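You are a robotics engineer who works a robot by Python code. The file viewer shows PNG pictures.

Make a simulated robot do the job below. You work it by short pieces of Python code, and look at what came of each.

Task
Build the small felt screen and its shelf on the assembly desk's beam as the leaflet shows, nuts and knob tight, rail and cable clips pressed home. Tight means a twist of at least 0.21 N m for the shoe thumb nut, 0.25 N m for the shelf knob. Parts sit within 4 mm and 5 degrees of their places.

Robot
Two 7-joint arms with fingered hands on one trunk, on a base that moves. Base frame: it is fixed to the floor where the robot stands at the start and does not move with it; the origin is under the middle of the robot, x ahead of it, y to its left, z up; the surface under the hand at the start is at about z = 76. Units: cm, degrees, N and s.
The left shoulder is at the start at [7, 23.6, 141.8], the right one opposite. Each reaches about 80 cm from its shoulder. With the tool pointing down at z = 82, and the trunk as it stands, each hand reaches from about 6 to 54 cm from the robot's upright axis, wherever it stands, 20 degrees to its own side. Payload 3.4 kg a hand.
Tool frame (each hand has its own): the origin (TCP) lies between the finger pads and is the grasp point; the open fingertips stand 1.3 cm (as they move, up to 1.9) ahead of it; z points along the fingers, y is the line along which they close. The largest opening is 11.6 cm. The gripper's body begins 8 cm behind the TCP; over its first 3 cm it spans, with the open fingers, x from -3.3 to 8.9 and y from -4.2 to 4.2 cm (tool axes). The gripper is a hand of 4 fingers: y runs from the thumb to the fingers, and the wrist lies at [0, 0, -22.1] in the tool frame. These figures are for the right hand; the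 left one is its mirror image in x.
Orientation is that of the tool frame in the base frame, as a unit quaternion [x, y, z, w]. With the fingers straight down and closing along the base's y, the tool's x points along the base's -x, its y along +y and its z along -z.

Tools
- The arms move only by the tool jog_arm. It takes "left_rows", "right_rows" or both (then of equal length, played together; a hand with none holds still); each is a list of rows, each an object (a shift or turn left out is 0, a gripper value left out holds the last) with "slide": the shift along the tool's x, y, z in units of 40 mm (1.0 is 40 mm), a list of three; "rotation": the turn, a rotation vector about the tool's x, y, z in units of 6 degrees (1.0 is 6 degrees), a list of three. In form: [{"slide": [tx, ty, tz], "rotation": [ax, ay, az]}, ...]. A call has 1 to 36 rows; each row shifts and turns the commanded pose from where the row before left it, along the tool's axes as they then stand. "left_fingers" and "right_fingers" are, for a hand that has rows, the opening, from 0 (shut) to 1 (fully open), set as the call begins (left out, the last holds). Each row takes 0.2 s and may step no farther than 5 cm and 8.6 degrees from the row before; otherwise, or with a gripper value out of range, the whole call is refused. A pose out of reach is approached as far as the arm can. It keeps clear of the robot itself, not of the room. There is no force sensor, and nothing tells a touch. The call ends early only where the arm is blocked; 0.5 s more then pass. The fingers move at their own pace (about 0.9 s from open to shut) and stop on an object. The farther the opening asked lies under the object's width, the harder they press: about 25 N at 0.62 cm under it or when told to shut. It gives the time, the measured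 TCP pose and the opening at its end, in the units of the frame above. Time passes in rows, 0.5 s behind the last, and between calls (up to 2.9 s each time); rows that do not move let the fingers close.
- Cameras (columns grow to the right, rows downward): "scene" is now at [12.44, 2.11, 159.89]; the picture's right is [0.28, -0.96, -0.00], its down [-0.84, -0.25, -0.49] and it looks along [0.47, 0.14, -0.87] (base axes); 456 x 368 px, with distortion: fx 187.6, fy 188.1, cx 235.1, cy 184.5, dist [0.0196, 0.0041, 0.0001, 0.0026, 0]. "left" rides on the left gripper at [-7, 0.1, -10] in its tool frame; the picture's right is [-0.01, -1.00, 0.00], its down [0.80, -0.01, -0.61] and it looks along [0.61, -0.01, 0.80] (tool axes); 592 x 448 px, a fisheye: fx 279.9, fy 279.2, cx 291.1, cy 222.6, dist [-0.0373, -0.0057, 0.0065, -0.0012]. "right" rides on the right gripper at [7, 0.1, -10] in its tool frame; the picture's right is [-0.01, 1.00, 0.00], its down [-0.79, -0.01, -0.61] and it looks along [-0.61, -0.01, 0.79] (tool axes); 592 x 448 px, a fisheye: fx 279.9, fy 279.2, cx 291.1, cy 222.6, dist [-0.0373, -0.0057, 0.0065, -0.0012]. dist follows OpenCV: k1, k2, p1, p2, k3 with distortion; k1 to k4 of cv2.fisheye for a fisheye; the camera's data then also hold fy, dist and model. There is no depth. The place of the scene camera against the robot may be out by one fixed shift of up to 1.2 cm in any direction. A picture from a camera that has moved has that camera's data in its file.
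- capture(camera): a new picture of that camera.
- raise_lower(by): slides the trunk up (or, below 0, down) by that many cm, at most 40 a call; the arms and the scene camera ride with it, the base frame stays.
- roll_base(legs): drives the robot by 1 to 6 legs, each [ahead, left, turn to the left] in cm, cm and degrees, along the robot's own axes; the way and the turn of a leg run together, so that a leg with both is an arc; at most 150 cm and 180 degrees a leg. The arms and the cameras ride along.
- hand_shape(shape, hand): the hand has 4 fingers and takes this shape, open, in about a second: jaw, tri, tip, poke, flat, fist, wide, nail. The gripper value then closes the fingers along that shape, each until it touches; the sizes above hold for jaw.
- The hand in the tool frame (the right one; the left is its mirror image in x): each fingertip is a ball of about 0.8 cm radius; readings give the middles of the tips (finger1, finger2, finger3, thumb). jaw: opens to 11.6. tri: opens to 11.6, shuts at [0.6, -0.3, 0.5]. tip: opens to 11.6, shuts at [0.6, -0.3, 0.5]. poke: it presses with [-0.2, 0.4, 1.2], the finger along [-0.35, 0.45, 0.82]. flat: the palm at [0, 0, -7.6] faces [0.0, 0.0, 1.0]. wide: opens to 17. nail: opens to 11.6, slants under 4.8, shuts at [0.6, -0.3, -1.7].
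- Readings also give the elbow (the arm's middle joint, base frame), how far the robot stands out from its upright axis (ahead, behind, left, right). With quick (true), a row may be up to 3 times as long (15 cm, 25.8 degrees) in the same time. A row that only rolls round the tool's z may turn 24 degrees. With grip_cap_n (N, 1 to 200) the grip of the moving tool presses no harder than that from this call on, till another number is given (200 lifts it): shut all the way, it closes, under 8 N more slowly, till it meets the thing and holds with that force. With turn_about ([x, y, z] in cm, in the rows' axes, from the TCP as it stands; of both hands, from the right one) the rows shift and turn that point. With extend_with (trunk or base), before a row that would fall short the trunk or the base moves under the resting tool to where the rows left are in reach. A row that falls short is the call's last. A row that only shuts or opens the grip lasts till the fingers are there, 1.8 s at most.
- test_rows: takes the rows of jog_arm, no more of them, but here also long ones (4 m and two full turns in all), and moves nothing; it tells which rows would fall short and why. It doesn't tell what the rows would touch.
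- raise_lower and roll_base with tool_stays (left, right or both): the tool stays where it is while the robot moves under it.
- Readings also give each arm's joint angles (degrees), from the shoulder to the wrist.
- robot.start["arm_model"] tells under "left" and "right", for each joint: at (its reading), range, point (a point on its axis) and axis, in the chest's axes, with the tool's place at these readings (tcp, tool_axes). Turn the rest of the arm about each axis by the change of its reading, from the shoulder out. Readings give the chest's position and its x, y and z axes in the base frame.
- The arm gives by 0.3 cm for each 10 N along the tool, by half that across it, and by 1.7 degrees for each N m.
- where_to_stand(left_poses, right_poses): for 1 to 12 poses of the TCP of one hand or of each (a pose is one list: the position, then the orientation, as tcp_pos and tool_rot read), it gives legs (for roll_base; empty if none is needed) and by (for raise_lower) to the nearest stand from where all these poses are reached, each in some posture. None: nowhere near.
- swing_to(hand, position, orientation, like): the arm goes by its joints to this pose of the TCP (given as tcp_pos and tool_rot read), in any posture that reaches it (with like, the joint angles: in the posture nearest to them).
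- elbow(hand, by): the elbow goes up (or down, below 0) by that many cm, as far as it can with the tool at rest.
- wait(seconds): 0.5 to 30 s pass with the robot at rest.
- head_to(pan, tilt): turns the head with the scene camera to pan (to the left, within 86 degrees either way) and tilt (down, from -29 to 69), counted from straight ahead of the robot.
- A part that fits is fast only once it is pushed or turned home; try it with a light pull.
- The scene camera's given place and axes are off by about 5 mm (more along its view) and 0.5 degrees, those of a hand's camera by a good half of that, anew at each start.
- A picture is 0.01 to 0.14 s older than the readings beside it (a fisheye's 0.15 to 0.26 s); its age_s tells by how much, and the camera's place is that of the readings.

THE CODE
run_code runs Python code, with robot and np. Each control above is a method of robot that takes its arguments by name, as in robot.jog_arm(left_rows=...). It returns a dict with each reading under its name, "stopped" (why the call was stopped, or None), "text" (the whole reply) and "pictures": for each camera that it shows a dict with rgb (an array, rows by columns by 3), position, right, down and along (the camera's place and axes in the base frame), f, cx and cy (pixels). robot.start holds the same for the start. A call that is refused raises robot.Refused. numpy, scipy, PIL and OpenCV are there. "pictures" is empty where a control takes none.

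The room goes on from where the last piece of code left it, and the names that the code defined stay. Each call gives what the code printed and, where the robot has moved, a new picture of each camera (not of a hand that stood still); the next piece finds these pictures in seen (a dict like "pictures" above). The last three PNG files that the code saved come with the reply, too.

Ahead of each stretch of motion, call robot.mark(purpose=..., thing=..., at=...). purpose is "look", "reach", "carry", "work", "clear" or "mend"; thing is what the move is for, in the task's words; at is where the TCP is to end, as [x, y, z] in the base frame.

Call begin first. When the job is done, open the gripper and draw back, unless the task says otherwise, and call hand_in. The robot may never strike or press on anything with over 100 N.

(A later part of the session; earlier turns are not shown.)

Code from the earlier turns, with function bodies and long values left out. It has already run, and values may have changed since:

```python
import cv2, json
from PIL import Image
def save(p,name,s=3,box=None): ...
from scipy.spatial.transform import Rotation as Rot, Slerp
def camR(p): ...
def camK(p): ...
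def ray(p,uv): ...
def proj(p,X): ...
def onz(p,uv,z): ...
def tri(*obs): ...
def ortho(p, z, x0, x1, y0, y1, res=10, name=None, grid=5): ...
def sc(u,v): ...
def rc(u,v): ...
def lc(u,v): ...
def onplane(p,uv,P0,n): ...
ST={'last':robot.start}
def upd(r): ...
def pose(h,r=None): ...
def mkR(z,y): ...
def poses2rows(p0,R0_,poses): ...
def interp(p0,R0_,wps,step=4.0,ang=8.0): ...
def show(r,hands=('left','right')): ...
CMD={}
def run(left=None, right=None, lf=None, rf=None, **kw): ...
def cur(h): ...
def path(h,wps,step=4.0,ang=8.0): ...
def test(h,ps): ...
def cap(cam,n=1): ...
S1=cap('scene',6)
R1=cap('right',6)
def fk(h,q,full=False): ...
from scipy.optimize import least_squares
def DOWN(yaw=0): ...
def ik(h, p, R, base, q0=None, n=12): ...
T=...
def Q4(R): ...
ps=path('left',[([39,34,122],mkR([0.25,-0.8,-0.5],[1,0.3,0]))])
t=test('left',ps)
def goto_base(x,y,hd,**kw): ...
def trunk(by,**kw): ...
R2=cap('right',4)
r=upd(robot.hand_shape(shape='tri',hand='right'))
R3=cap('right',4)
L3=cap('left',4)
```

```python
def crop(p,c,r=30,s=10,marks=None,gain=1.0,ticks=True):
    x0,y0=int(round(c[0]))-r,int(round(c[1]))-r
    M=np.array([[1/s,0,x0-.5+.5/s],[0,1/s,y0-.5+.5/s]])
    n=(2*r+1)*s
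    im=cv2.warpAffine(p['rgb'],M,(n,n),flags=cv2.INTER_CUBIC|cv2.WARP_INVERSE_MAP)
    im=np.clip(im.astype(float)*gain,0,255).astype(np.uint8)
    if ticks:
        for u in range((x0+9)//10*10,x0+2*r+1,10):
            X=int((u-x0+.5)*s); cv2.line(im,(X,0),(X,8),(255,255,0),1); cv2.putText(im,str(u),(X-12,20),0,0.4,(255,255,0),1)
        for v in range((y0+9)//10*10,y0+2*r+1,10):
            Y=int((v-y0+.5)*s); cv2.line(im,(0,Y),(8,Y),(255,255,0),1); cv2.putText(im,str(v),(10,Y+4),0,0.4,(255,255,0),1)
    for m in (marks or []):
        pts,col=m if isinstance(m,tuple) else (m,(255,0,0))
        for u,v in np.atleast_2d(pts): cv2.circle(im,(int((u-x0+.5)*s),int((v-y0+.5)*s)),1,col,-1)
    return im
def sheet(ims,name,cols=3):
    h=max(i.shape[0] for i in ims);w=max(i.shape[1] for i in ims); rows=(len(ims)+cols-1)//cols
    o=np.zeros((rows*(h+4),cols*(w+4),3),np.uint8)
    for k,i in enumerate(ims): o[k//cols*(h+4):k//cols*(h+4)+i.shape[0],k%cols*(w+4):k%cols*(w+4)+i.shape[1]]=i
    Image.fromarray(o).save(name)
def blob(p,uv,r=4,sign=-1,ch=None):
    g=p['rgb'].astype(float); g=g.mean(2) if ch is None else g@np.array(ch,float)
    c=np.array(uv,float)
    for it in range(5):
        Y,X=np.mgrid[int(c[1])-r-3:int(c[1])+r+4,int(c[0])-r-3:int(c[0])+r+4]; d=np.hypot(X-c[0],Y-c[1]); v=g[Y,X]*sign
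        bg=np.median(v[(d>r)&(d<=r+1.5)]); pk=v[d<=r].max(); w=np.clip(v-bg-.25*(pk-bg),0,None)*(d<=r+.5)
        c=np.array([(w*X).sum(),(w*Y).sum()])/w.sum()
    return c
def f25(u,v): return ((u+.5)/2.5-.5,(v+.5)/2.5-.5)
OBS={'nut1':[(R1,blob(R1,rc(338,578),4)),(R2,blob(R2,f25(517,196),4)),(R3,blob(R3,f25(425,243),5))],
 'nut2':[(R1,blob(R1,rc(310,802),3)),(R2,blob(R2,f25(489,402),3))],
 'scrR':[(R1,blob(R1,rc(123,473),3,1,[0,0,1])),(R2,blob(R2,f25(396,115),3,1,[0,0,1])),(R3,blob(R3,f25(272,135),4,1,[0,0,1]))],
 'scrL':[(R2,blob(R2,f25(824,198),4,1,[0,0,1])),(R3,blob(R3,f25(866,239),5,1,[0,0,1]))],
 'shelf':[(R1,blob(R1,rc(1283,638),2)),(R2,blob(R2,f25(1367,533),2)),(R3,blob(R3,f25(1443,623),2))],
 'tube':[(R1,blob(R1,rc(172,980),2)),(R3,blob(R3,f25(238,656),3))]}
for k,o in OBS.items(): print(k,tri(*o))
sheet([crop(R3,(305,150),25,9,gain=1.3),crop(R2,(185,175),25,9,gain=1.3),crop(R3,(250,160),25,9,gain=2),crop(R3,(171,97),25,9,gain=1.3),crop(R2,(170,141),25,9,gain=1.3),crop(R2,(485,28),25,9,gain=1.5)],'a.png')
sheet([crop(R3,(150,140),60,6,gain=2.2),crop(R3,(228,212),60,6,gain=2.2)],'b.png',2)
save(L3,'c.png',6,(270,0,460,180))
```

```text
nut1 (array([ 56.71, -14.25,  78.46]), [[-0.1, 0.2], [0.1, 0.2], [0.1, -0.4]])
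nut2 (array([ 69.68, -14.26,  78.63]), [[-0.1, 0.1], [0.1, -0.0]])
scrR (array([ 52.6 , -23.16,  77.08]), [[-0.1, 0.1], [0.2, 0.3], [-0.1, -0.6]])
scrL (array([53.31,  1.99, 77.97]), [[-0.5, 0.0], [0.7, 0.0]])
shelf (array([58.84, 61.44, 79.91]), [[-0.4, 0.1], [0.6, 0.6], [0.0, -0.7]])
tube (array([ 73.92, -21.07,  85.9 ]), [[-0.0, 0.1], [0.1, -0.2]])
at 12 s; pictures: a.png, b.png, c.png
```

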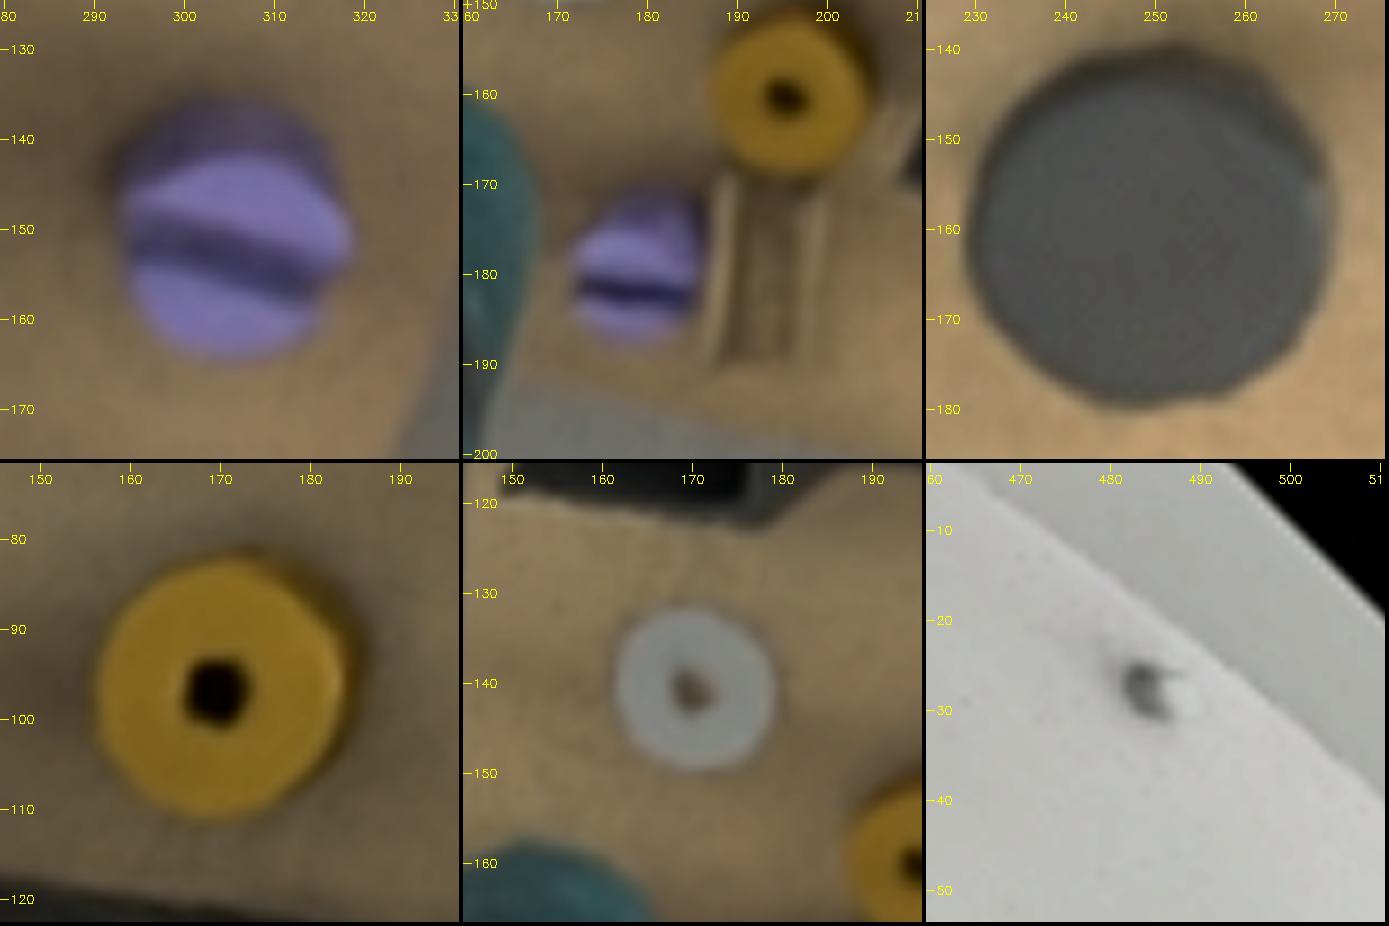

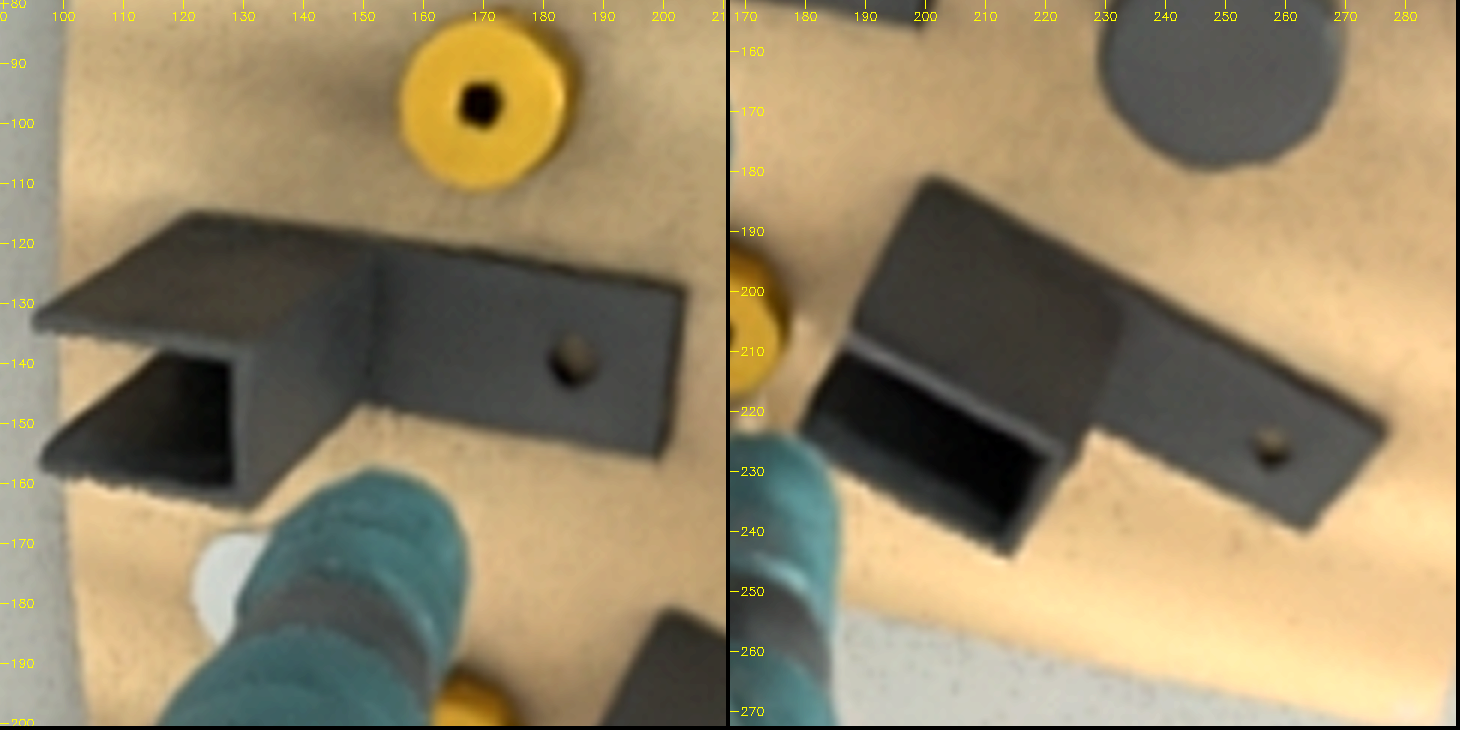

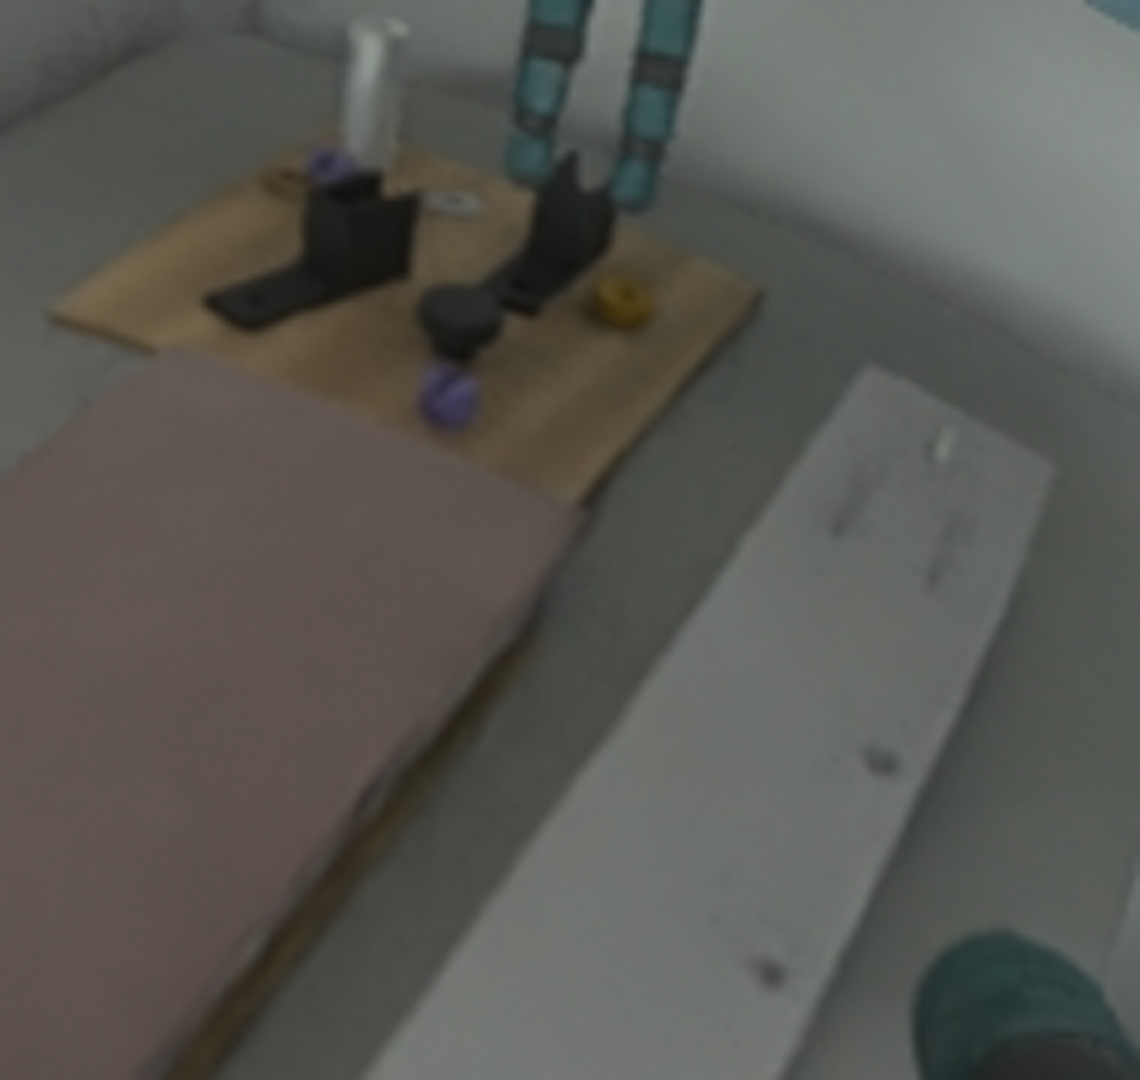

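```python
from scipy.spatial import ConvexHull
from scipy.ndimage import map_coordinates, gaussian_filter
def circ(c,r,n=48,R=None):
    a=np.linspace(0,2*np.pi,n,endpoint=False); d=np.stack([r*np.cos(a),r*np.sin(a),0*a],1)
    return np.array(c,float)+(d if R is None else R.apply(d))
def hull_sd(uv,pts):
    H=ConvexHull(uv); return (pts@H.equations[:,:2].T+H.equations[:,2]).max(1)
def chan(p,kind):
    a=p['rgb'].astype(float); s=a.sum(2)+10
    if kind=='purple': return (a[...,2]-a[...,1])/s
    if kind=='yellow': return (a[...,0]-a[...,2])/s
    if kind=='dark': return -(a[...,0]-a[...,2])/s
    if kind=='gray': return a.mean(2)
def contour(p,kind,uv,r,thr=None):
    g=chan(p,kind); s=6; x0,y0=int(uv[0])-r,int(uv[1])-r
    M=np.array([[1/s,0,x0],[0,1/s,y0]]); n=2*r*s
    G=cv2.warpAffine(g.astype(np.float32),M,(n,n),flags=cv2.INTER_LINEAR|cv2.WARP_INVERSE_MAP)
    if thr is None:
        bg=np.median(np.r_[G[0],G[-1],G[:,0],G[:,-1]]); fg=np.median(G[n//2-r*s//3:n//2+r*s//3,n//2-r*s//3:n//2+r*s//3]); thr=(bg+fg)/2
    cs,_=cv2.findContours((G>thr).astype(np.uint8),cv2.RETR_EXTERNAL,cv2.CHAIN_APPROX_NONE)
    c=max(cs,key=cv2.contourArea)[:,0,:]
    return c[::5]/s+[x0,y0]
def cyl_uv(p,x,y,z0,z1,r,R=None): return proj(p,np.r_[circ([x,y,z0],r),circ([x,y,z1],r)])
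def fitcyl(views,init,free=(0,1,2,3,4)):
    init=np.array(init,float); free=list(free)
    def full(v): a=init.copy(); a[free]=v; return a
    def f(v): return np.concatenate([hull_sd(cyl_uv(p,*full(v)),c) for p,c in views])
    o=least_squares(f,init[free],loss='soft_l1',f_scale=.4,diff_step=1e-5); return full(o.x),np.sqrt(np.mean(o.fun**2))
def views_of(ps,kind,X,rad): 
    out=[]
    for p in ps:
        uv=proj(p,X); r=int(rad*280/np.linalg.norm(np.array(X)-p['position'])*1.5+4); out.append((p,contour(p,kind,uv,r)))
    return out
ims=[]
for nm,kind,X,rad,ps in [('clip1','purple',[59.7,0,78],1.3,[R2,R3]),('clip2','purple',[74.2,-16.7,78],1.3,[R1,R2]),('nut1','yellow',[56.7,-14.2,77.8],1.5,[R1,R2,R3]),('nut2','yellow',[69.7,-14.2,77.8],1.5,[R1,R2])]:
    v=views_of(ps,kind,X,rad); a,e=fitcyl(v,[X[0],X[1],77,78.7,rad]); print(nm,a,e)
    ims+=[crop(p,proj(p,X),20,8,[c,(cyl_uv(p,*a),(0,255,0))],1.3) for p,c in v]
sheet(ims,'a.png',4)
p,R=pose('right'); tips=p+R.apply(ST['last']['right_fingertips'])
def sph(p,c,r):
    d=c-p['position']; d/=np.linalg.norm(d); return proj(p,circ(c,r,40,Rot.align_vectors([d],[[0,0,1]])[0]))
sheet([crop(R3,proj(R3,t),30,10,[sph(R3,t,.8)],1.6) for t in tips],'b.png',2)
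```

```text
clip1 [59.53 -0.27 77.79 79.26  1.19] 0.37549094523447485
clip2 [ 73.78 -16.92  77.34  79.11   1.14] 0.37940888456785254
nut1 [ 56.74 -14.3   77.56  78.43   1.46] 0.3883871650150848
nut2 [ 69.8  -14.28  77.32  78.66   1.41] 0.4007958739305442
at 12 s; pictures: a.png, b.png
```

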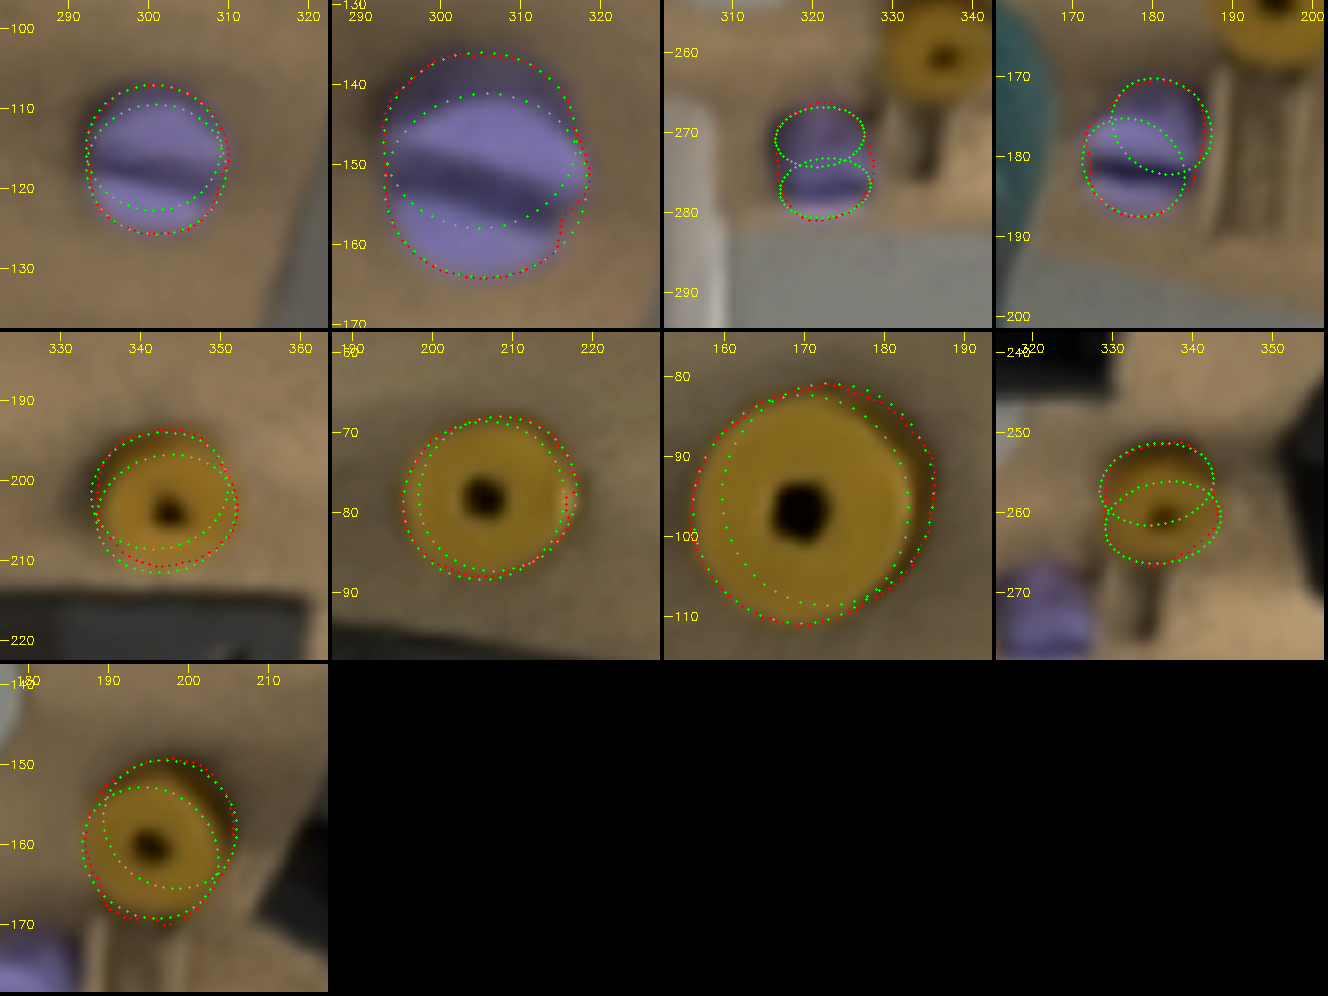

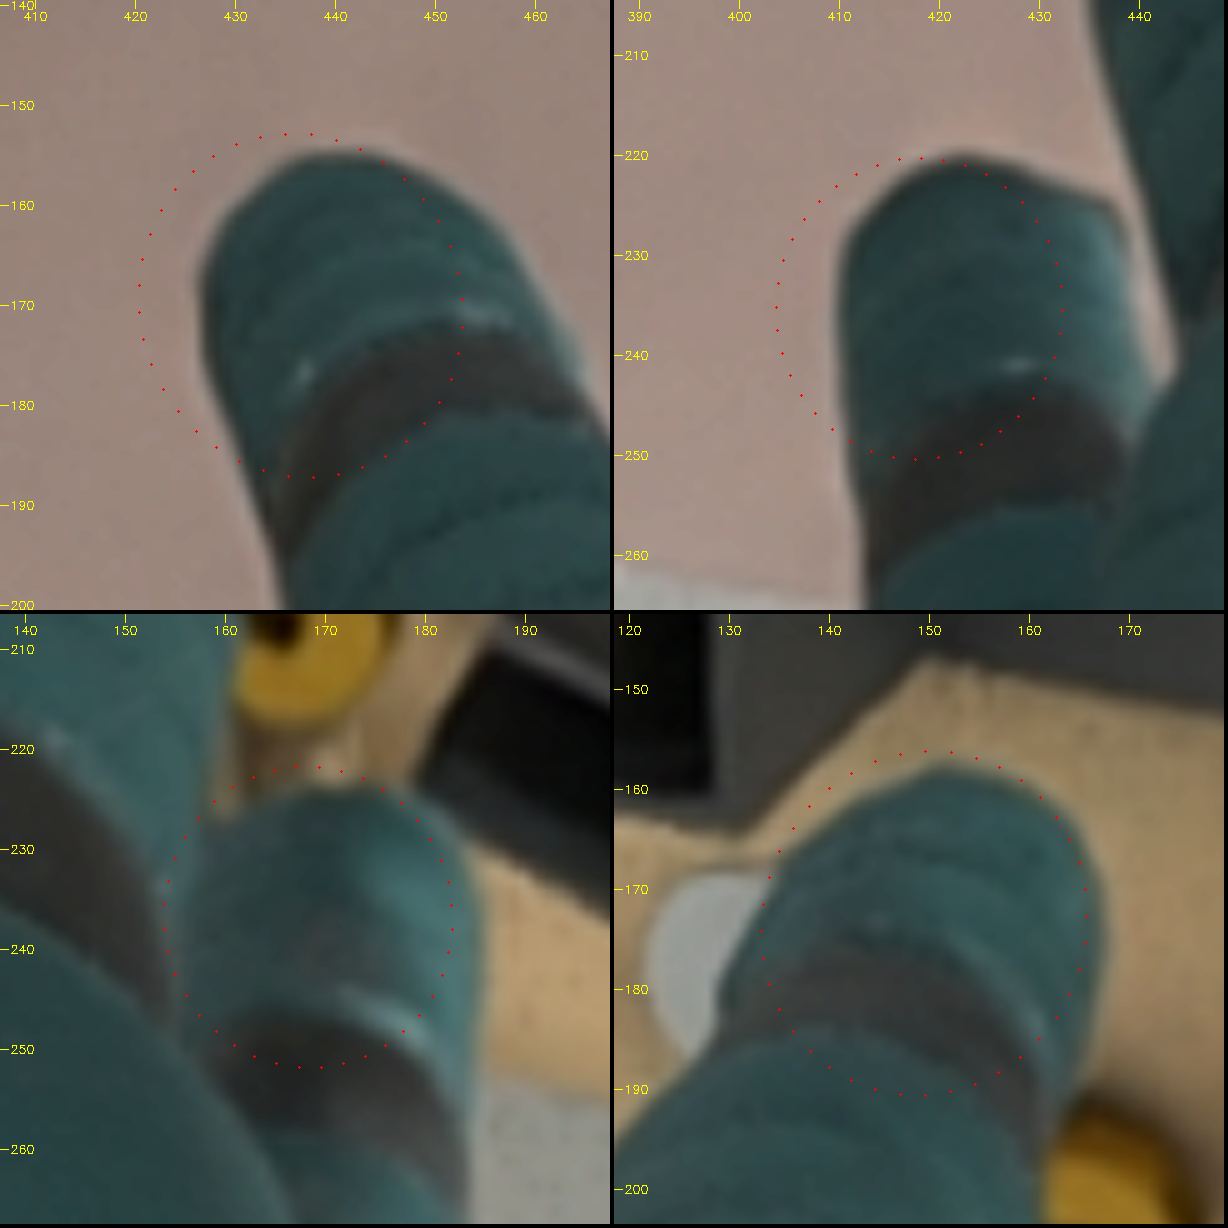

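```python
robot.mark(purpose='reach',thing='cable clip',at=[59.5,-0.3,85])
ps=path('right',[([59.5,-0.9,85],DOWN(-90))])
t=test('right',ps)
if 'every row' in t:
    r=run(right=ps,rf=0.42); print(r['right_fingertips'],r['chest position'])
    R4=cap('right',4); save(R4,'a.png',2.5)
```

```text
14 every row is in reach
right at [59.44 -1.08 85.03] err [-0.06 -0.18  0.03] roterr [0.08 0.24 0.  ] w 4.86 q [5.8, 17.2, -15.2, 102.7, 18.8, -103.4, 33.4]
[[1.86, 3.18, 0.45], [-1.87, 3.12, 0.5], [-1.86, -3.2, 0.54], [1.91, -3.31, 0.35]] [13.81, 9.87, 128.82]
at 16 s; pictures: scene, right, a.png
```

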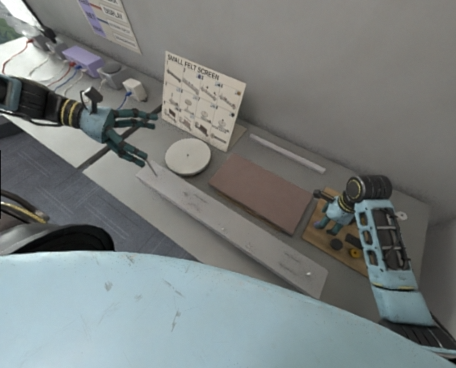

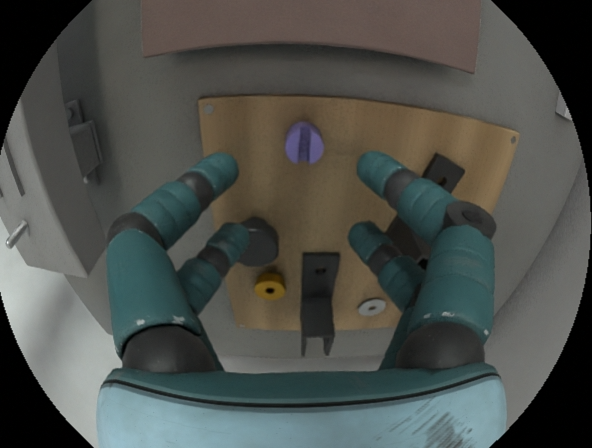

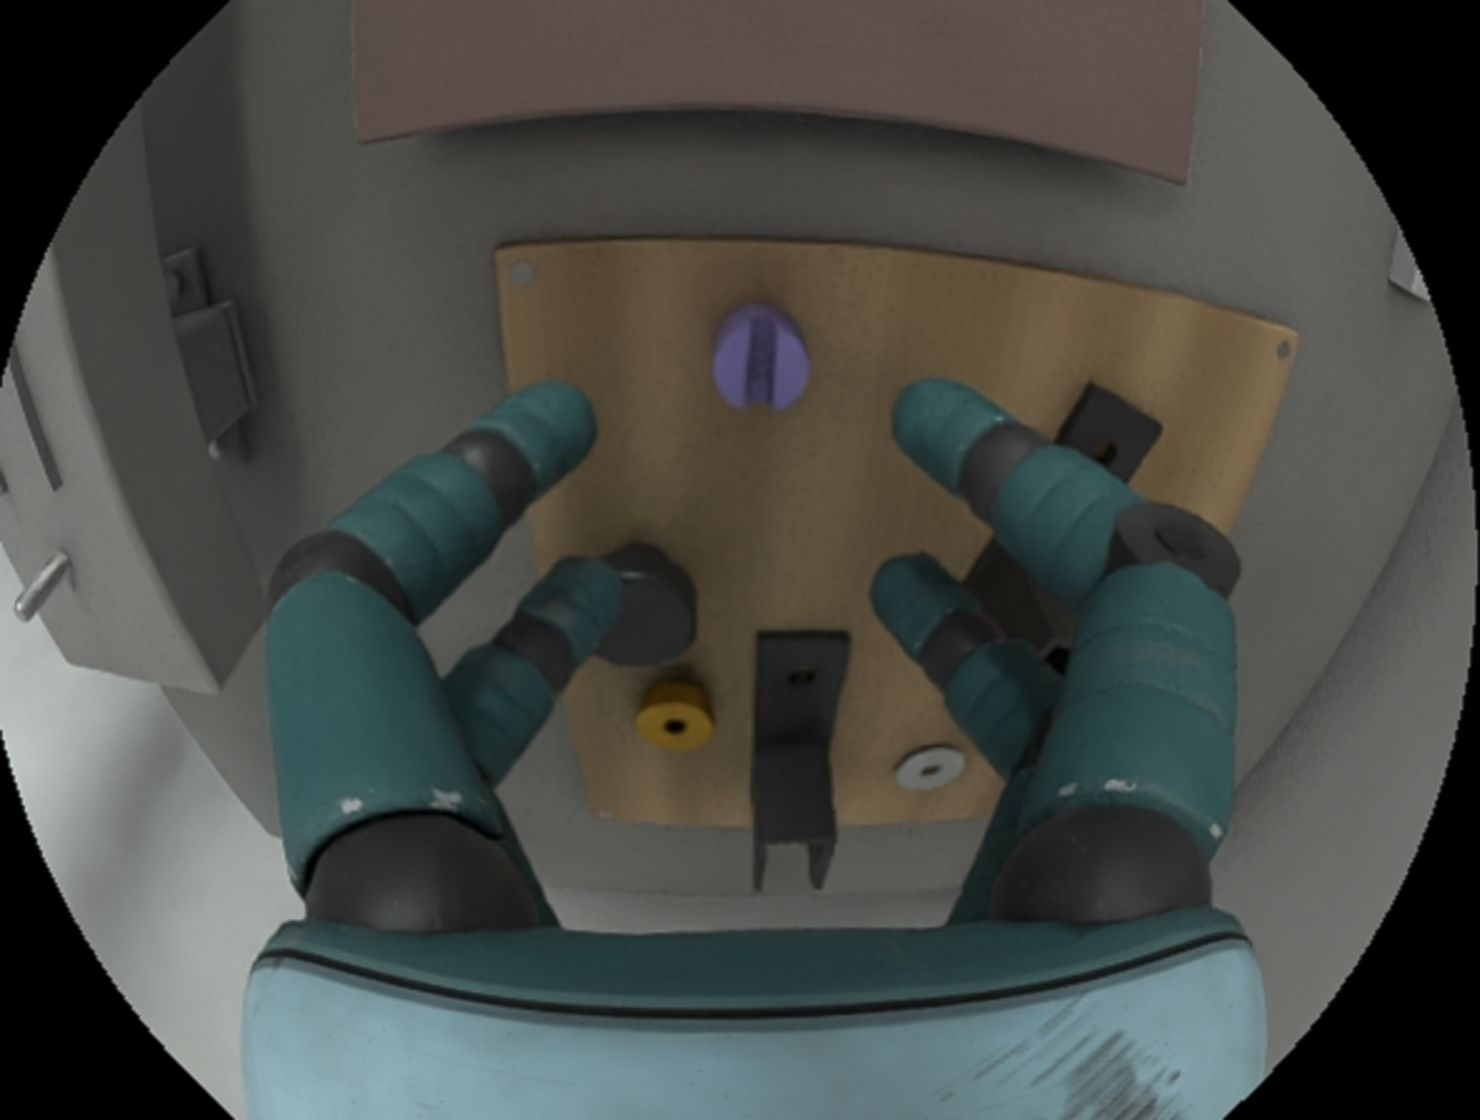

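```python
ims=[]
B=[0,0,1.];BR=[-.6,0,1]
OBS={'nut1':[(R1,blob(R1,rc(338,578),4)),(R2,blob(R2,f25(517,196),4)),(R3,blob(R3,f25(425,243),5)),(R4,blob(R4,f25(675,726),5))],
 'nut2':[(R1,blob(R1,rc(310,802),3)),(R2,blob(R2,f25(489,402),3))],
 'scrR':[(R1,blob(R1,rc(123,473),3,1,BR)),(R2,blob(R2,f25(396,115),3,1,BR)),(R3,blob(R3,f25(272,135),4,1,BR)),(R4,blob(R4,f25(607,814),3,1,BR))],
 'scrL':[(R2,blob(R2,f25(824,198),4,1,B)),(R3,blob(R3,f25(866,239),5,1,B)),(R4,blob(R4,f25(521,273),6,1,BR))],
 'scrB':[(R2,blob(R2,f25(711,538),3,1,BR)),(R3,blob(R3,f25(706,676),3,1,BR)),(R4,blob(R4,f25(1283,349),4,1,BR))],
 'wash':[(R2,contour(R2,'dark',f25(427,353),14).mean(0)),(R4,contour(R4,'dark',f25(930,768),20).mean(0))],
 'shelf':[(R1,blob(R1,rc(1283,638),2)),(R2,blob(R2,f25(1367,533),2)),(R3,blob(R3,f25(1443,623),2))],
 'tube':[(R1,blob(R1,rc(172,980),2)),(R3,blob(R3,f25(238,656),3))]}
for k,o in OBS.items():
    print(k,tri(*o)); ims+=[crop(p,uv,12,6,[uv],1.4,False) for p,uv in o]
sheet(ims,'a.png',8)
def corr(p,c,dv=None):
    # c: shift (cm) and turn (deg) in camera axes
    q=dict(p); Rm=camR(p); U,_,Vt=np.linalg.svd(Rm); Rm=U@Vt
    q['position']=p['position']+Rm@c[:3]; Rn=Rm@Rot.from_rotvec(np.radians(c[3:6])).as_matrix()
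    if dv is not None:
        q['position']=q['position']+dv[:3]; Rn=Rot.from_rotvec(np.radians(dv[3:])).as_matrix()@Rn
    q['right'],q['down'],q['along']=Rn.T; return q
def bundle(OBS,sp=.035,sr=.05,spx=.3):
    V=[]
    for o in OBS.values():
        for p,uv in o:
            if not any(p is v for v in V): V.append(p)
    idx=lambda p:[i for i,v in enumerate(V) if v is p][0]
    K=list(OBS); X0=np.array([tri(*OBS[k])[0] for k in K]); nv=len(V)
    ob=[[(j,uv) for j,k in enumerate(K) for p,uv in OBS[k] if idx(p)==i] for i in range(nv)]
    def f(v):
        c=v[:6]; dv=v[6:6+6*nv].reshape(nv,6); X=v[6+6*nv:].reshape(-1,3)
        out=[c[:3]/.25,c[3:]/.3,(dv[:,:3]/sp).ravel(),(dv[:,3:]/sr).ravel()]
        for i in range(nv):
            out.append(((np.atleast_2d(proj(corr(V[i],c,dv[i]),X[[j for j,_ in ob[i]]]))-np.array([u for _,u in ob[i]]))/spx).ravel())
        return np.concatenate(out)
    o=least_squares(f,np.r_[np.zeros(6+6*nv),X0.ravel()],loss='soft_l1',f_scale=1.5)
    sd=np.sqrt(np.diag(np.linalg.inv(o.jac.T@o.jac)))
    print('cal',o.x[:6].round(3),'sd',sd[:6].round(3),'rms px',np.sqrt(np.mean(o.fun[6+6*nv:]**2))*spx)
    print(o.x[6:6+6*nv].reshape(nv,6))
    X=o.x[6+6*nv:].reshape(-1,3); S=sd[6+6*nv:].reshape(-1,3)
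    for k,x,s in zip(K,X,S): print(' ',k,x,s)
    return o.x[:6],dict(zip(K,X))
CR,PT=bundle(OBS)
```

```text
nut1 (array([ 56.8 , -14.3 ,  78.53]), [[-0.3, 0.9], [-0.5, 0.8], [-0.7, 0.5], [-3.1, -2.1]])
nut2 (array([ 69.68, -14.26,  78.63]), [[-0.1, 0.1], [0.1, -0.0]])
scrR (array([ 52.62, -23.08,  77.74]), [[0.5, 2.2], [-1.2, 0.7], [-2.9, 0.4], [-3.4, -4.5]])
scrL (array([53.5 ,  2.05, 77.14]), [[-1.2, 0.7], [-0.9, 0.4], [-3.3, -2.4]])
scrB (array([77.68,  1.63, 78.5 ]), [[-1.0, -3.0], [0.3, -1.1], [7.0, 0.2]])
wash (array([ 67.79, -19.21,  77.48]), [[-0.3, 1.4], [-1.9, -0.5]])
shelf (array([58.84, 61.44, 79.91]), [[-0.4, 0.1], [0.6, 0.6], [0.0, -0.7]])
tube (array([ 73.92, -21.07,  85.9 ]), [[-0.0, 0.1], [0.1, -0.2]])
cal [-0.44  0.43  0.27  1.66 -0.45  0.97] sd [0.12 0.26 0.3  0.22 0.22 0.24] rms px 0.5778749373800973
[[ 0.01 -0.01  0.01 -0.03 -0.04 -0.02]
 [ 0.08 -0.    0.    0.   -0.07  0.02]
 [-0.14  0.01 -0.02  0.    0.41  0.04]
 [-0.01  0.    0.01  0.03 -0.02 -0.06]]
  nut1 [ 56.27 -14.98  77.65] [0.08 0.09 0.4 ]
  nut2 [ 69.45 -15.23  77.46] [0.13 0.12 0.44]
  scrR [ 51.84 -23.82  76.84] [0.12 0.1  0.4 ]
  scrL [53.08  1.85 76.38] [0.07 0.08 0.42]
  scrB [77.74  0.84 77.27] [0.24 0.1  0.43]
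  wash [ 67.4  -20.23  76.26] [0.11 0.17 0.42]
  shelf [59.5  59.69 79.96] [0.29 0.56 0.54]
  tube [ 73.85 -22.17  84.76] [0.15 0.14 0.41]
at 16 s; pictures: a.png
```

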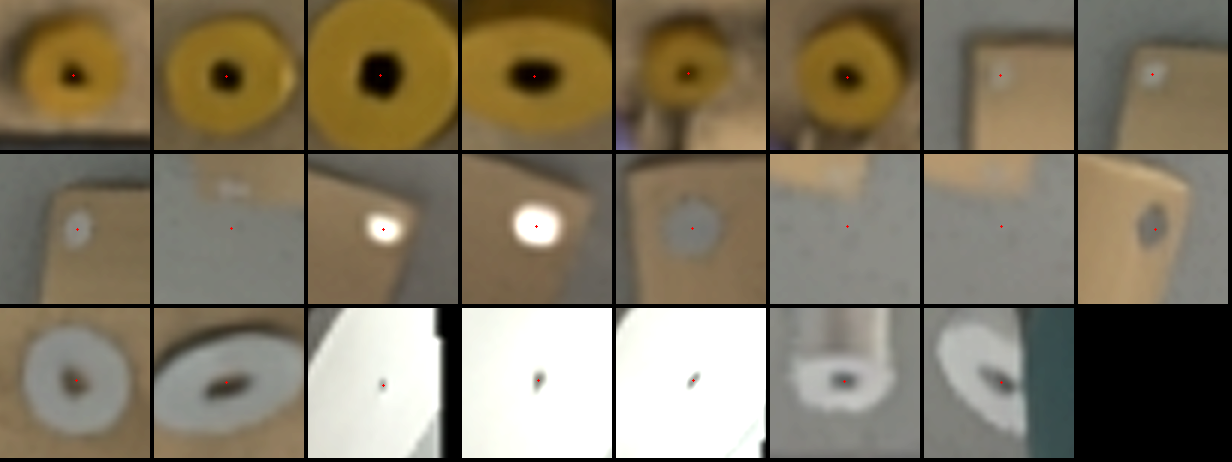

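```python
G=1.8
sheet([crop(R4,(320,270),24,8,gain=2.2),crop(R4,(316,340),24,8,gain=2.2),crop(R4,(445,170),24,8,gain=2.2),crop(R4,(243,322),12,16,gain=1.5),
 crop(R2,(214,110),24,8,gain=2.2),crop(R2,(168,107),24,8,gain=2.2),crop(R2,(268,172),24,8,gain=2.2),crop(R2,(284,214),12,16,gain=1.5),
 crop(R3,(186,140),24,8,gain=2.2),crop(R3,(114,146),24,8,gain=2.2),crop(R3,(258,226),24,8,gain=2.2),crop(R3,(282,269),12,16,gain=1.5)],'a.png',4)
sheet([crop(R4,(145,55),12,16,gain=1.5),crop(R4,(474,71),12,16,gain=1.5),crop(R4,(18,235),16,12,gain=1.3),
 crop(R2,(372,77),12,16,gain=1.5),crop(R2,(329,190),12,16,gain=1.5),crop(R1,(461,131),16,12,gain=1.3),
 crop(R3,(409,95),12,16,gain=1.5),crop(R3,(341,249),12,16,gain=1.5),crop(R1,(530,135),16,12,gain=1.3)],'b.png',3)
```

```text
at 16 s; pictures: a.png, b.png
```

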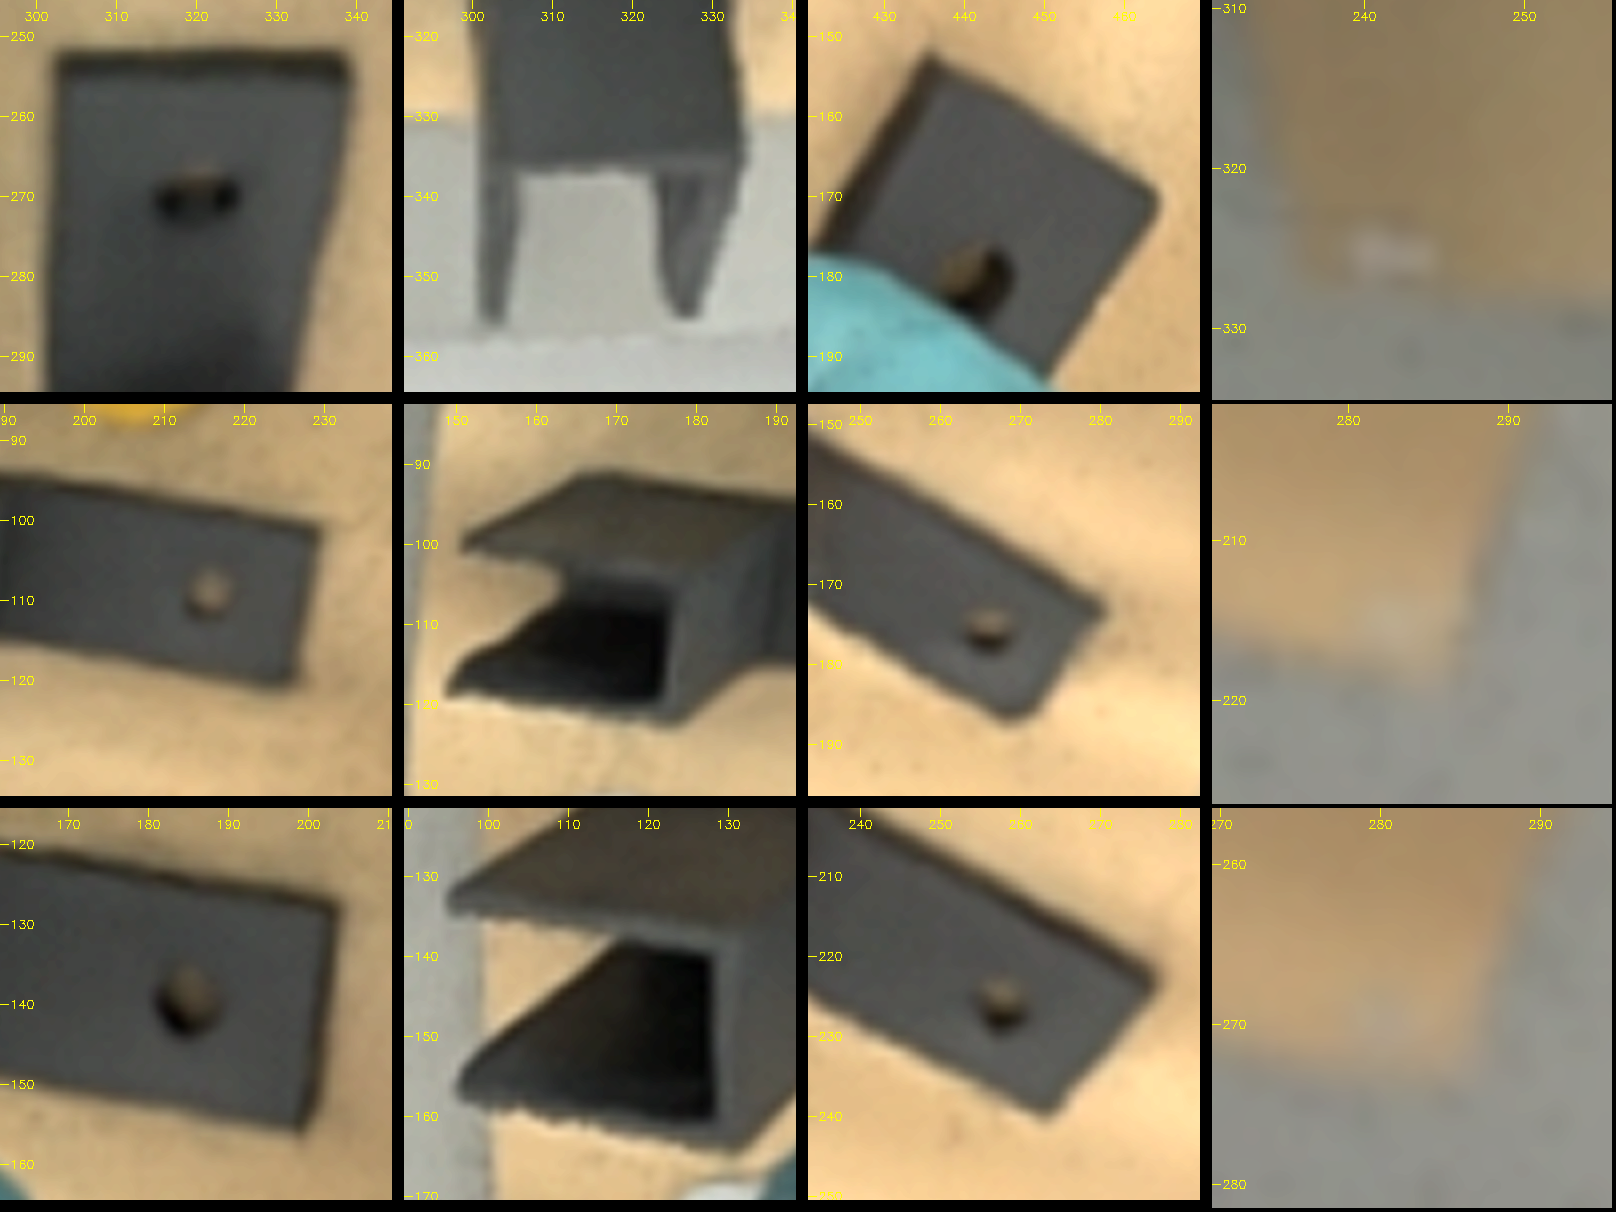

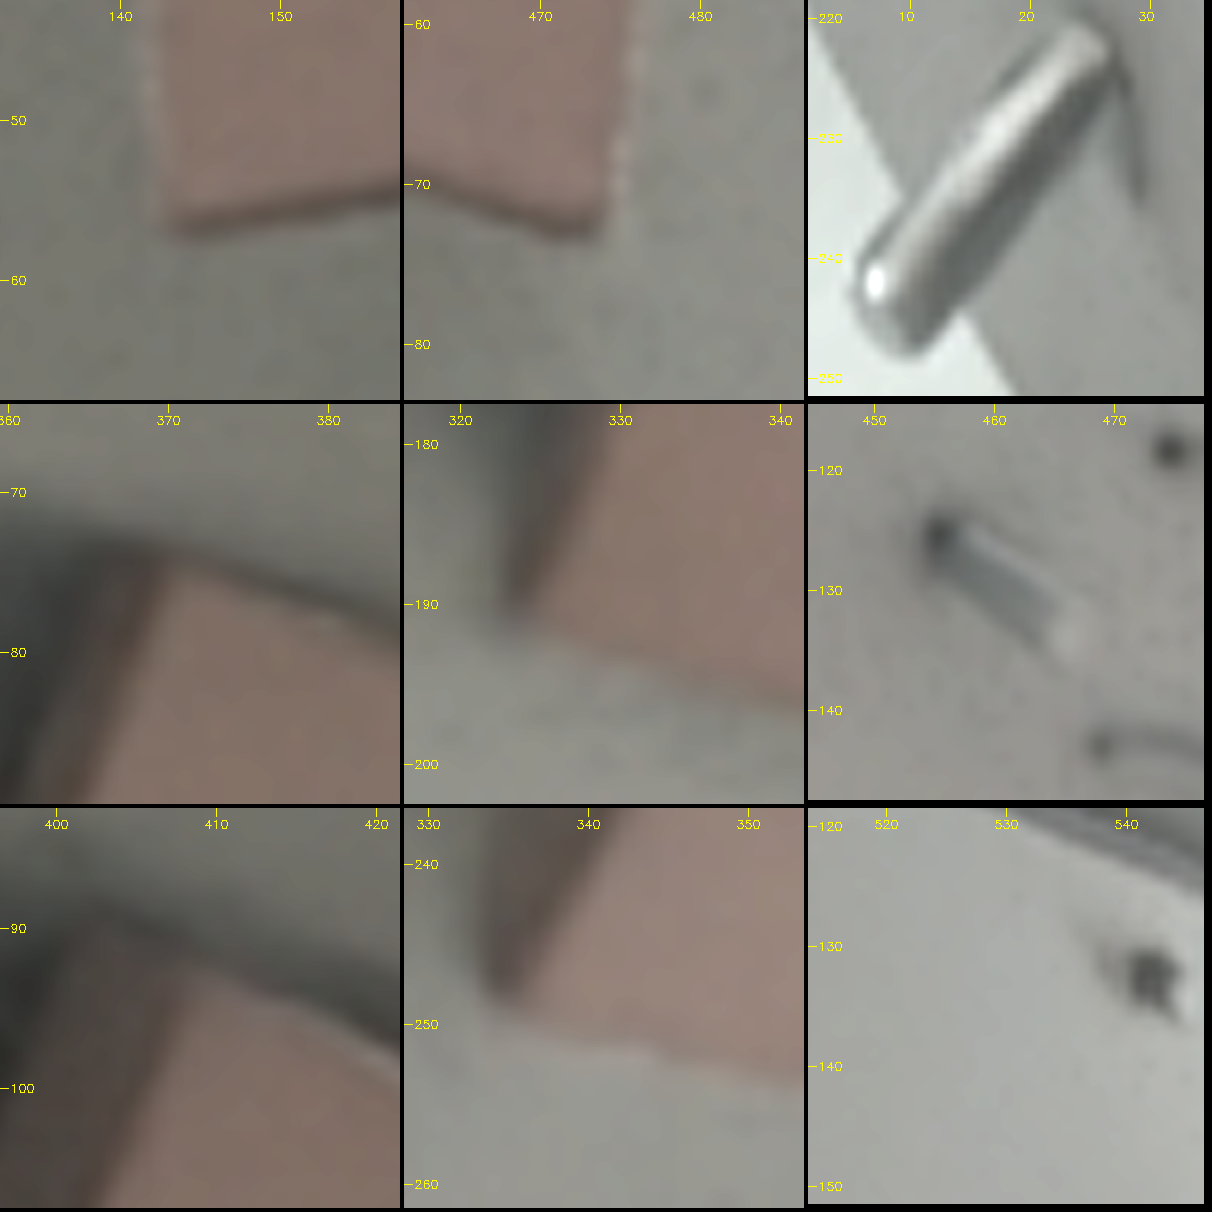

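```python
OBS['scrR'][3]=(R4,np.array([241.8,325.6]))
OBS['scrB']=[(R2,np.array([283.6,215.0])),(R3,np.array([281.3,269.5])),(R4,np.array([512.6,139.3]))]
OBS['wash'][1]=(R4,np.array([371.8,307.2]))
OBS['sh1']=[(R2,(215.6,109.1)),(R3,(184.9,139.6)),(R4,(320.0,270.0))]
OBS['sh2']=[(R2,(266.0,175.6)),(R3,(257.6,226.1)),(R4,(441.3,180.6))]
OBS['pan1']=[(R2,(369.8,74.5)),(R3,(408.4,92.6)),(R4,(142.3,56.7))]
OBS['pan2']=[(R2,(324.0,191.6)),(R3,(335.2,249.8)),(R4,(474.3,73.0))]
OBS['studR']=[(R1,(466.2,133.8)),(R4,(9.3,244.0))]
CR,PT=bundle(OBS)
def C(p): return corr(p,CR)
p,R=pose('right'); print('cam in tool',R.inv().apply(C(R4)['position']-p), R.inv().apply(R4['position']-p))
v=views_of([C(R2),C(R3),C(R4)],'purple',[59.5,-.2,78],1.3); a,e=fitcyl(v,[59.5,-.2,77,79,1.15]); print(a,e)
tips=p+R.apply(ST['last']['right_fingertips'])
sheet([crop(q,proj(q,[59.5,-.2,78]),26,8,[c,(cyl_uv(q,*a),(0,255,0))],1.3) for q,c in v]+[crop(R4,proj(R4,t),26,8,[sph(C(R4),t,.8)],1.6) for t in tips],'a.png',4)
ortho(C(R4),79,57,62,-3,2,100,'b.png',1);
```

```text
cal [-0.13  0.01  0.01 -0.05 -0.36  0.11] sd [0.07 0.16 0.2  0.1  0.14 0.14] rms px 0.18439841330506213
[[ 0.02  0.01 -0.01  0.02 -0.03 -0.02]
 [ 0.01 -0.    0.04  0.01 -0.02  0.01]
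 [-0.02 -0.01  0.03 -0.04  0.02  0.01]
 [-0.01  0.   -0.08  0.02  0.   -0.  ]]
  nut1 [ 56.78 -14.58  78.49] [0.05 0.06 0.27]
  nut2 [ 69.89 -14.69  78.53] [0.12 0.08 0.31]
  scrR [ 52.62 -23.49  77.14] [0.07 0.07 0.27]
  scrL [53.52  1.87 77.17] [0.05 0.05 0.28]
  scrB [77.62  1.12 77.23] [0.13 0.07 0.29]
  wash [ 67.79 -19.67  77.24] [0.08 0.11 0.28]
  shelf [59.21 60.49 79.96] [0.21 0.58 0.4 ]
  tube [ 74.05 -21.53  85.92] [0.13 0.1  0.28]
  sh1 [ 61.42 -12.76  77.59] [0.05 0.07 0.27]
  sh2 [70.71 -3.31 77.49] [0.08 0.06 0.28]
  pan1 [50.89  6.36 80.32] [0.06 0.06 0.27]
  pan2 [69.72  5.7  80.36] [0.1  0.06 0.29]
  studR [40.13 -1.47 87.45] [0.07 0.08 0.26]
cam in tool [  7.04  -0.25 -10.01] [  7.05  -0.12 -10.01]
[59.77 -0.5  77.37 78.99  1.19] 0.8012453916074459
at 16 s; pictures: a.png, b.png
```

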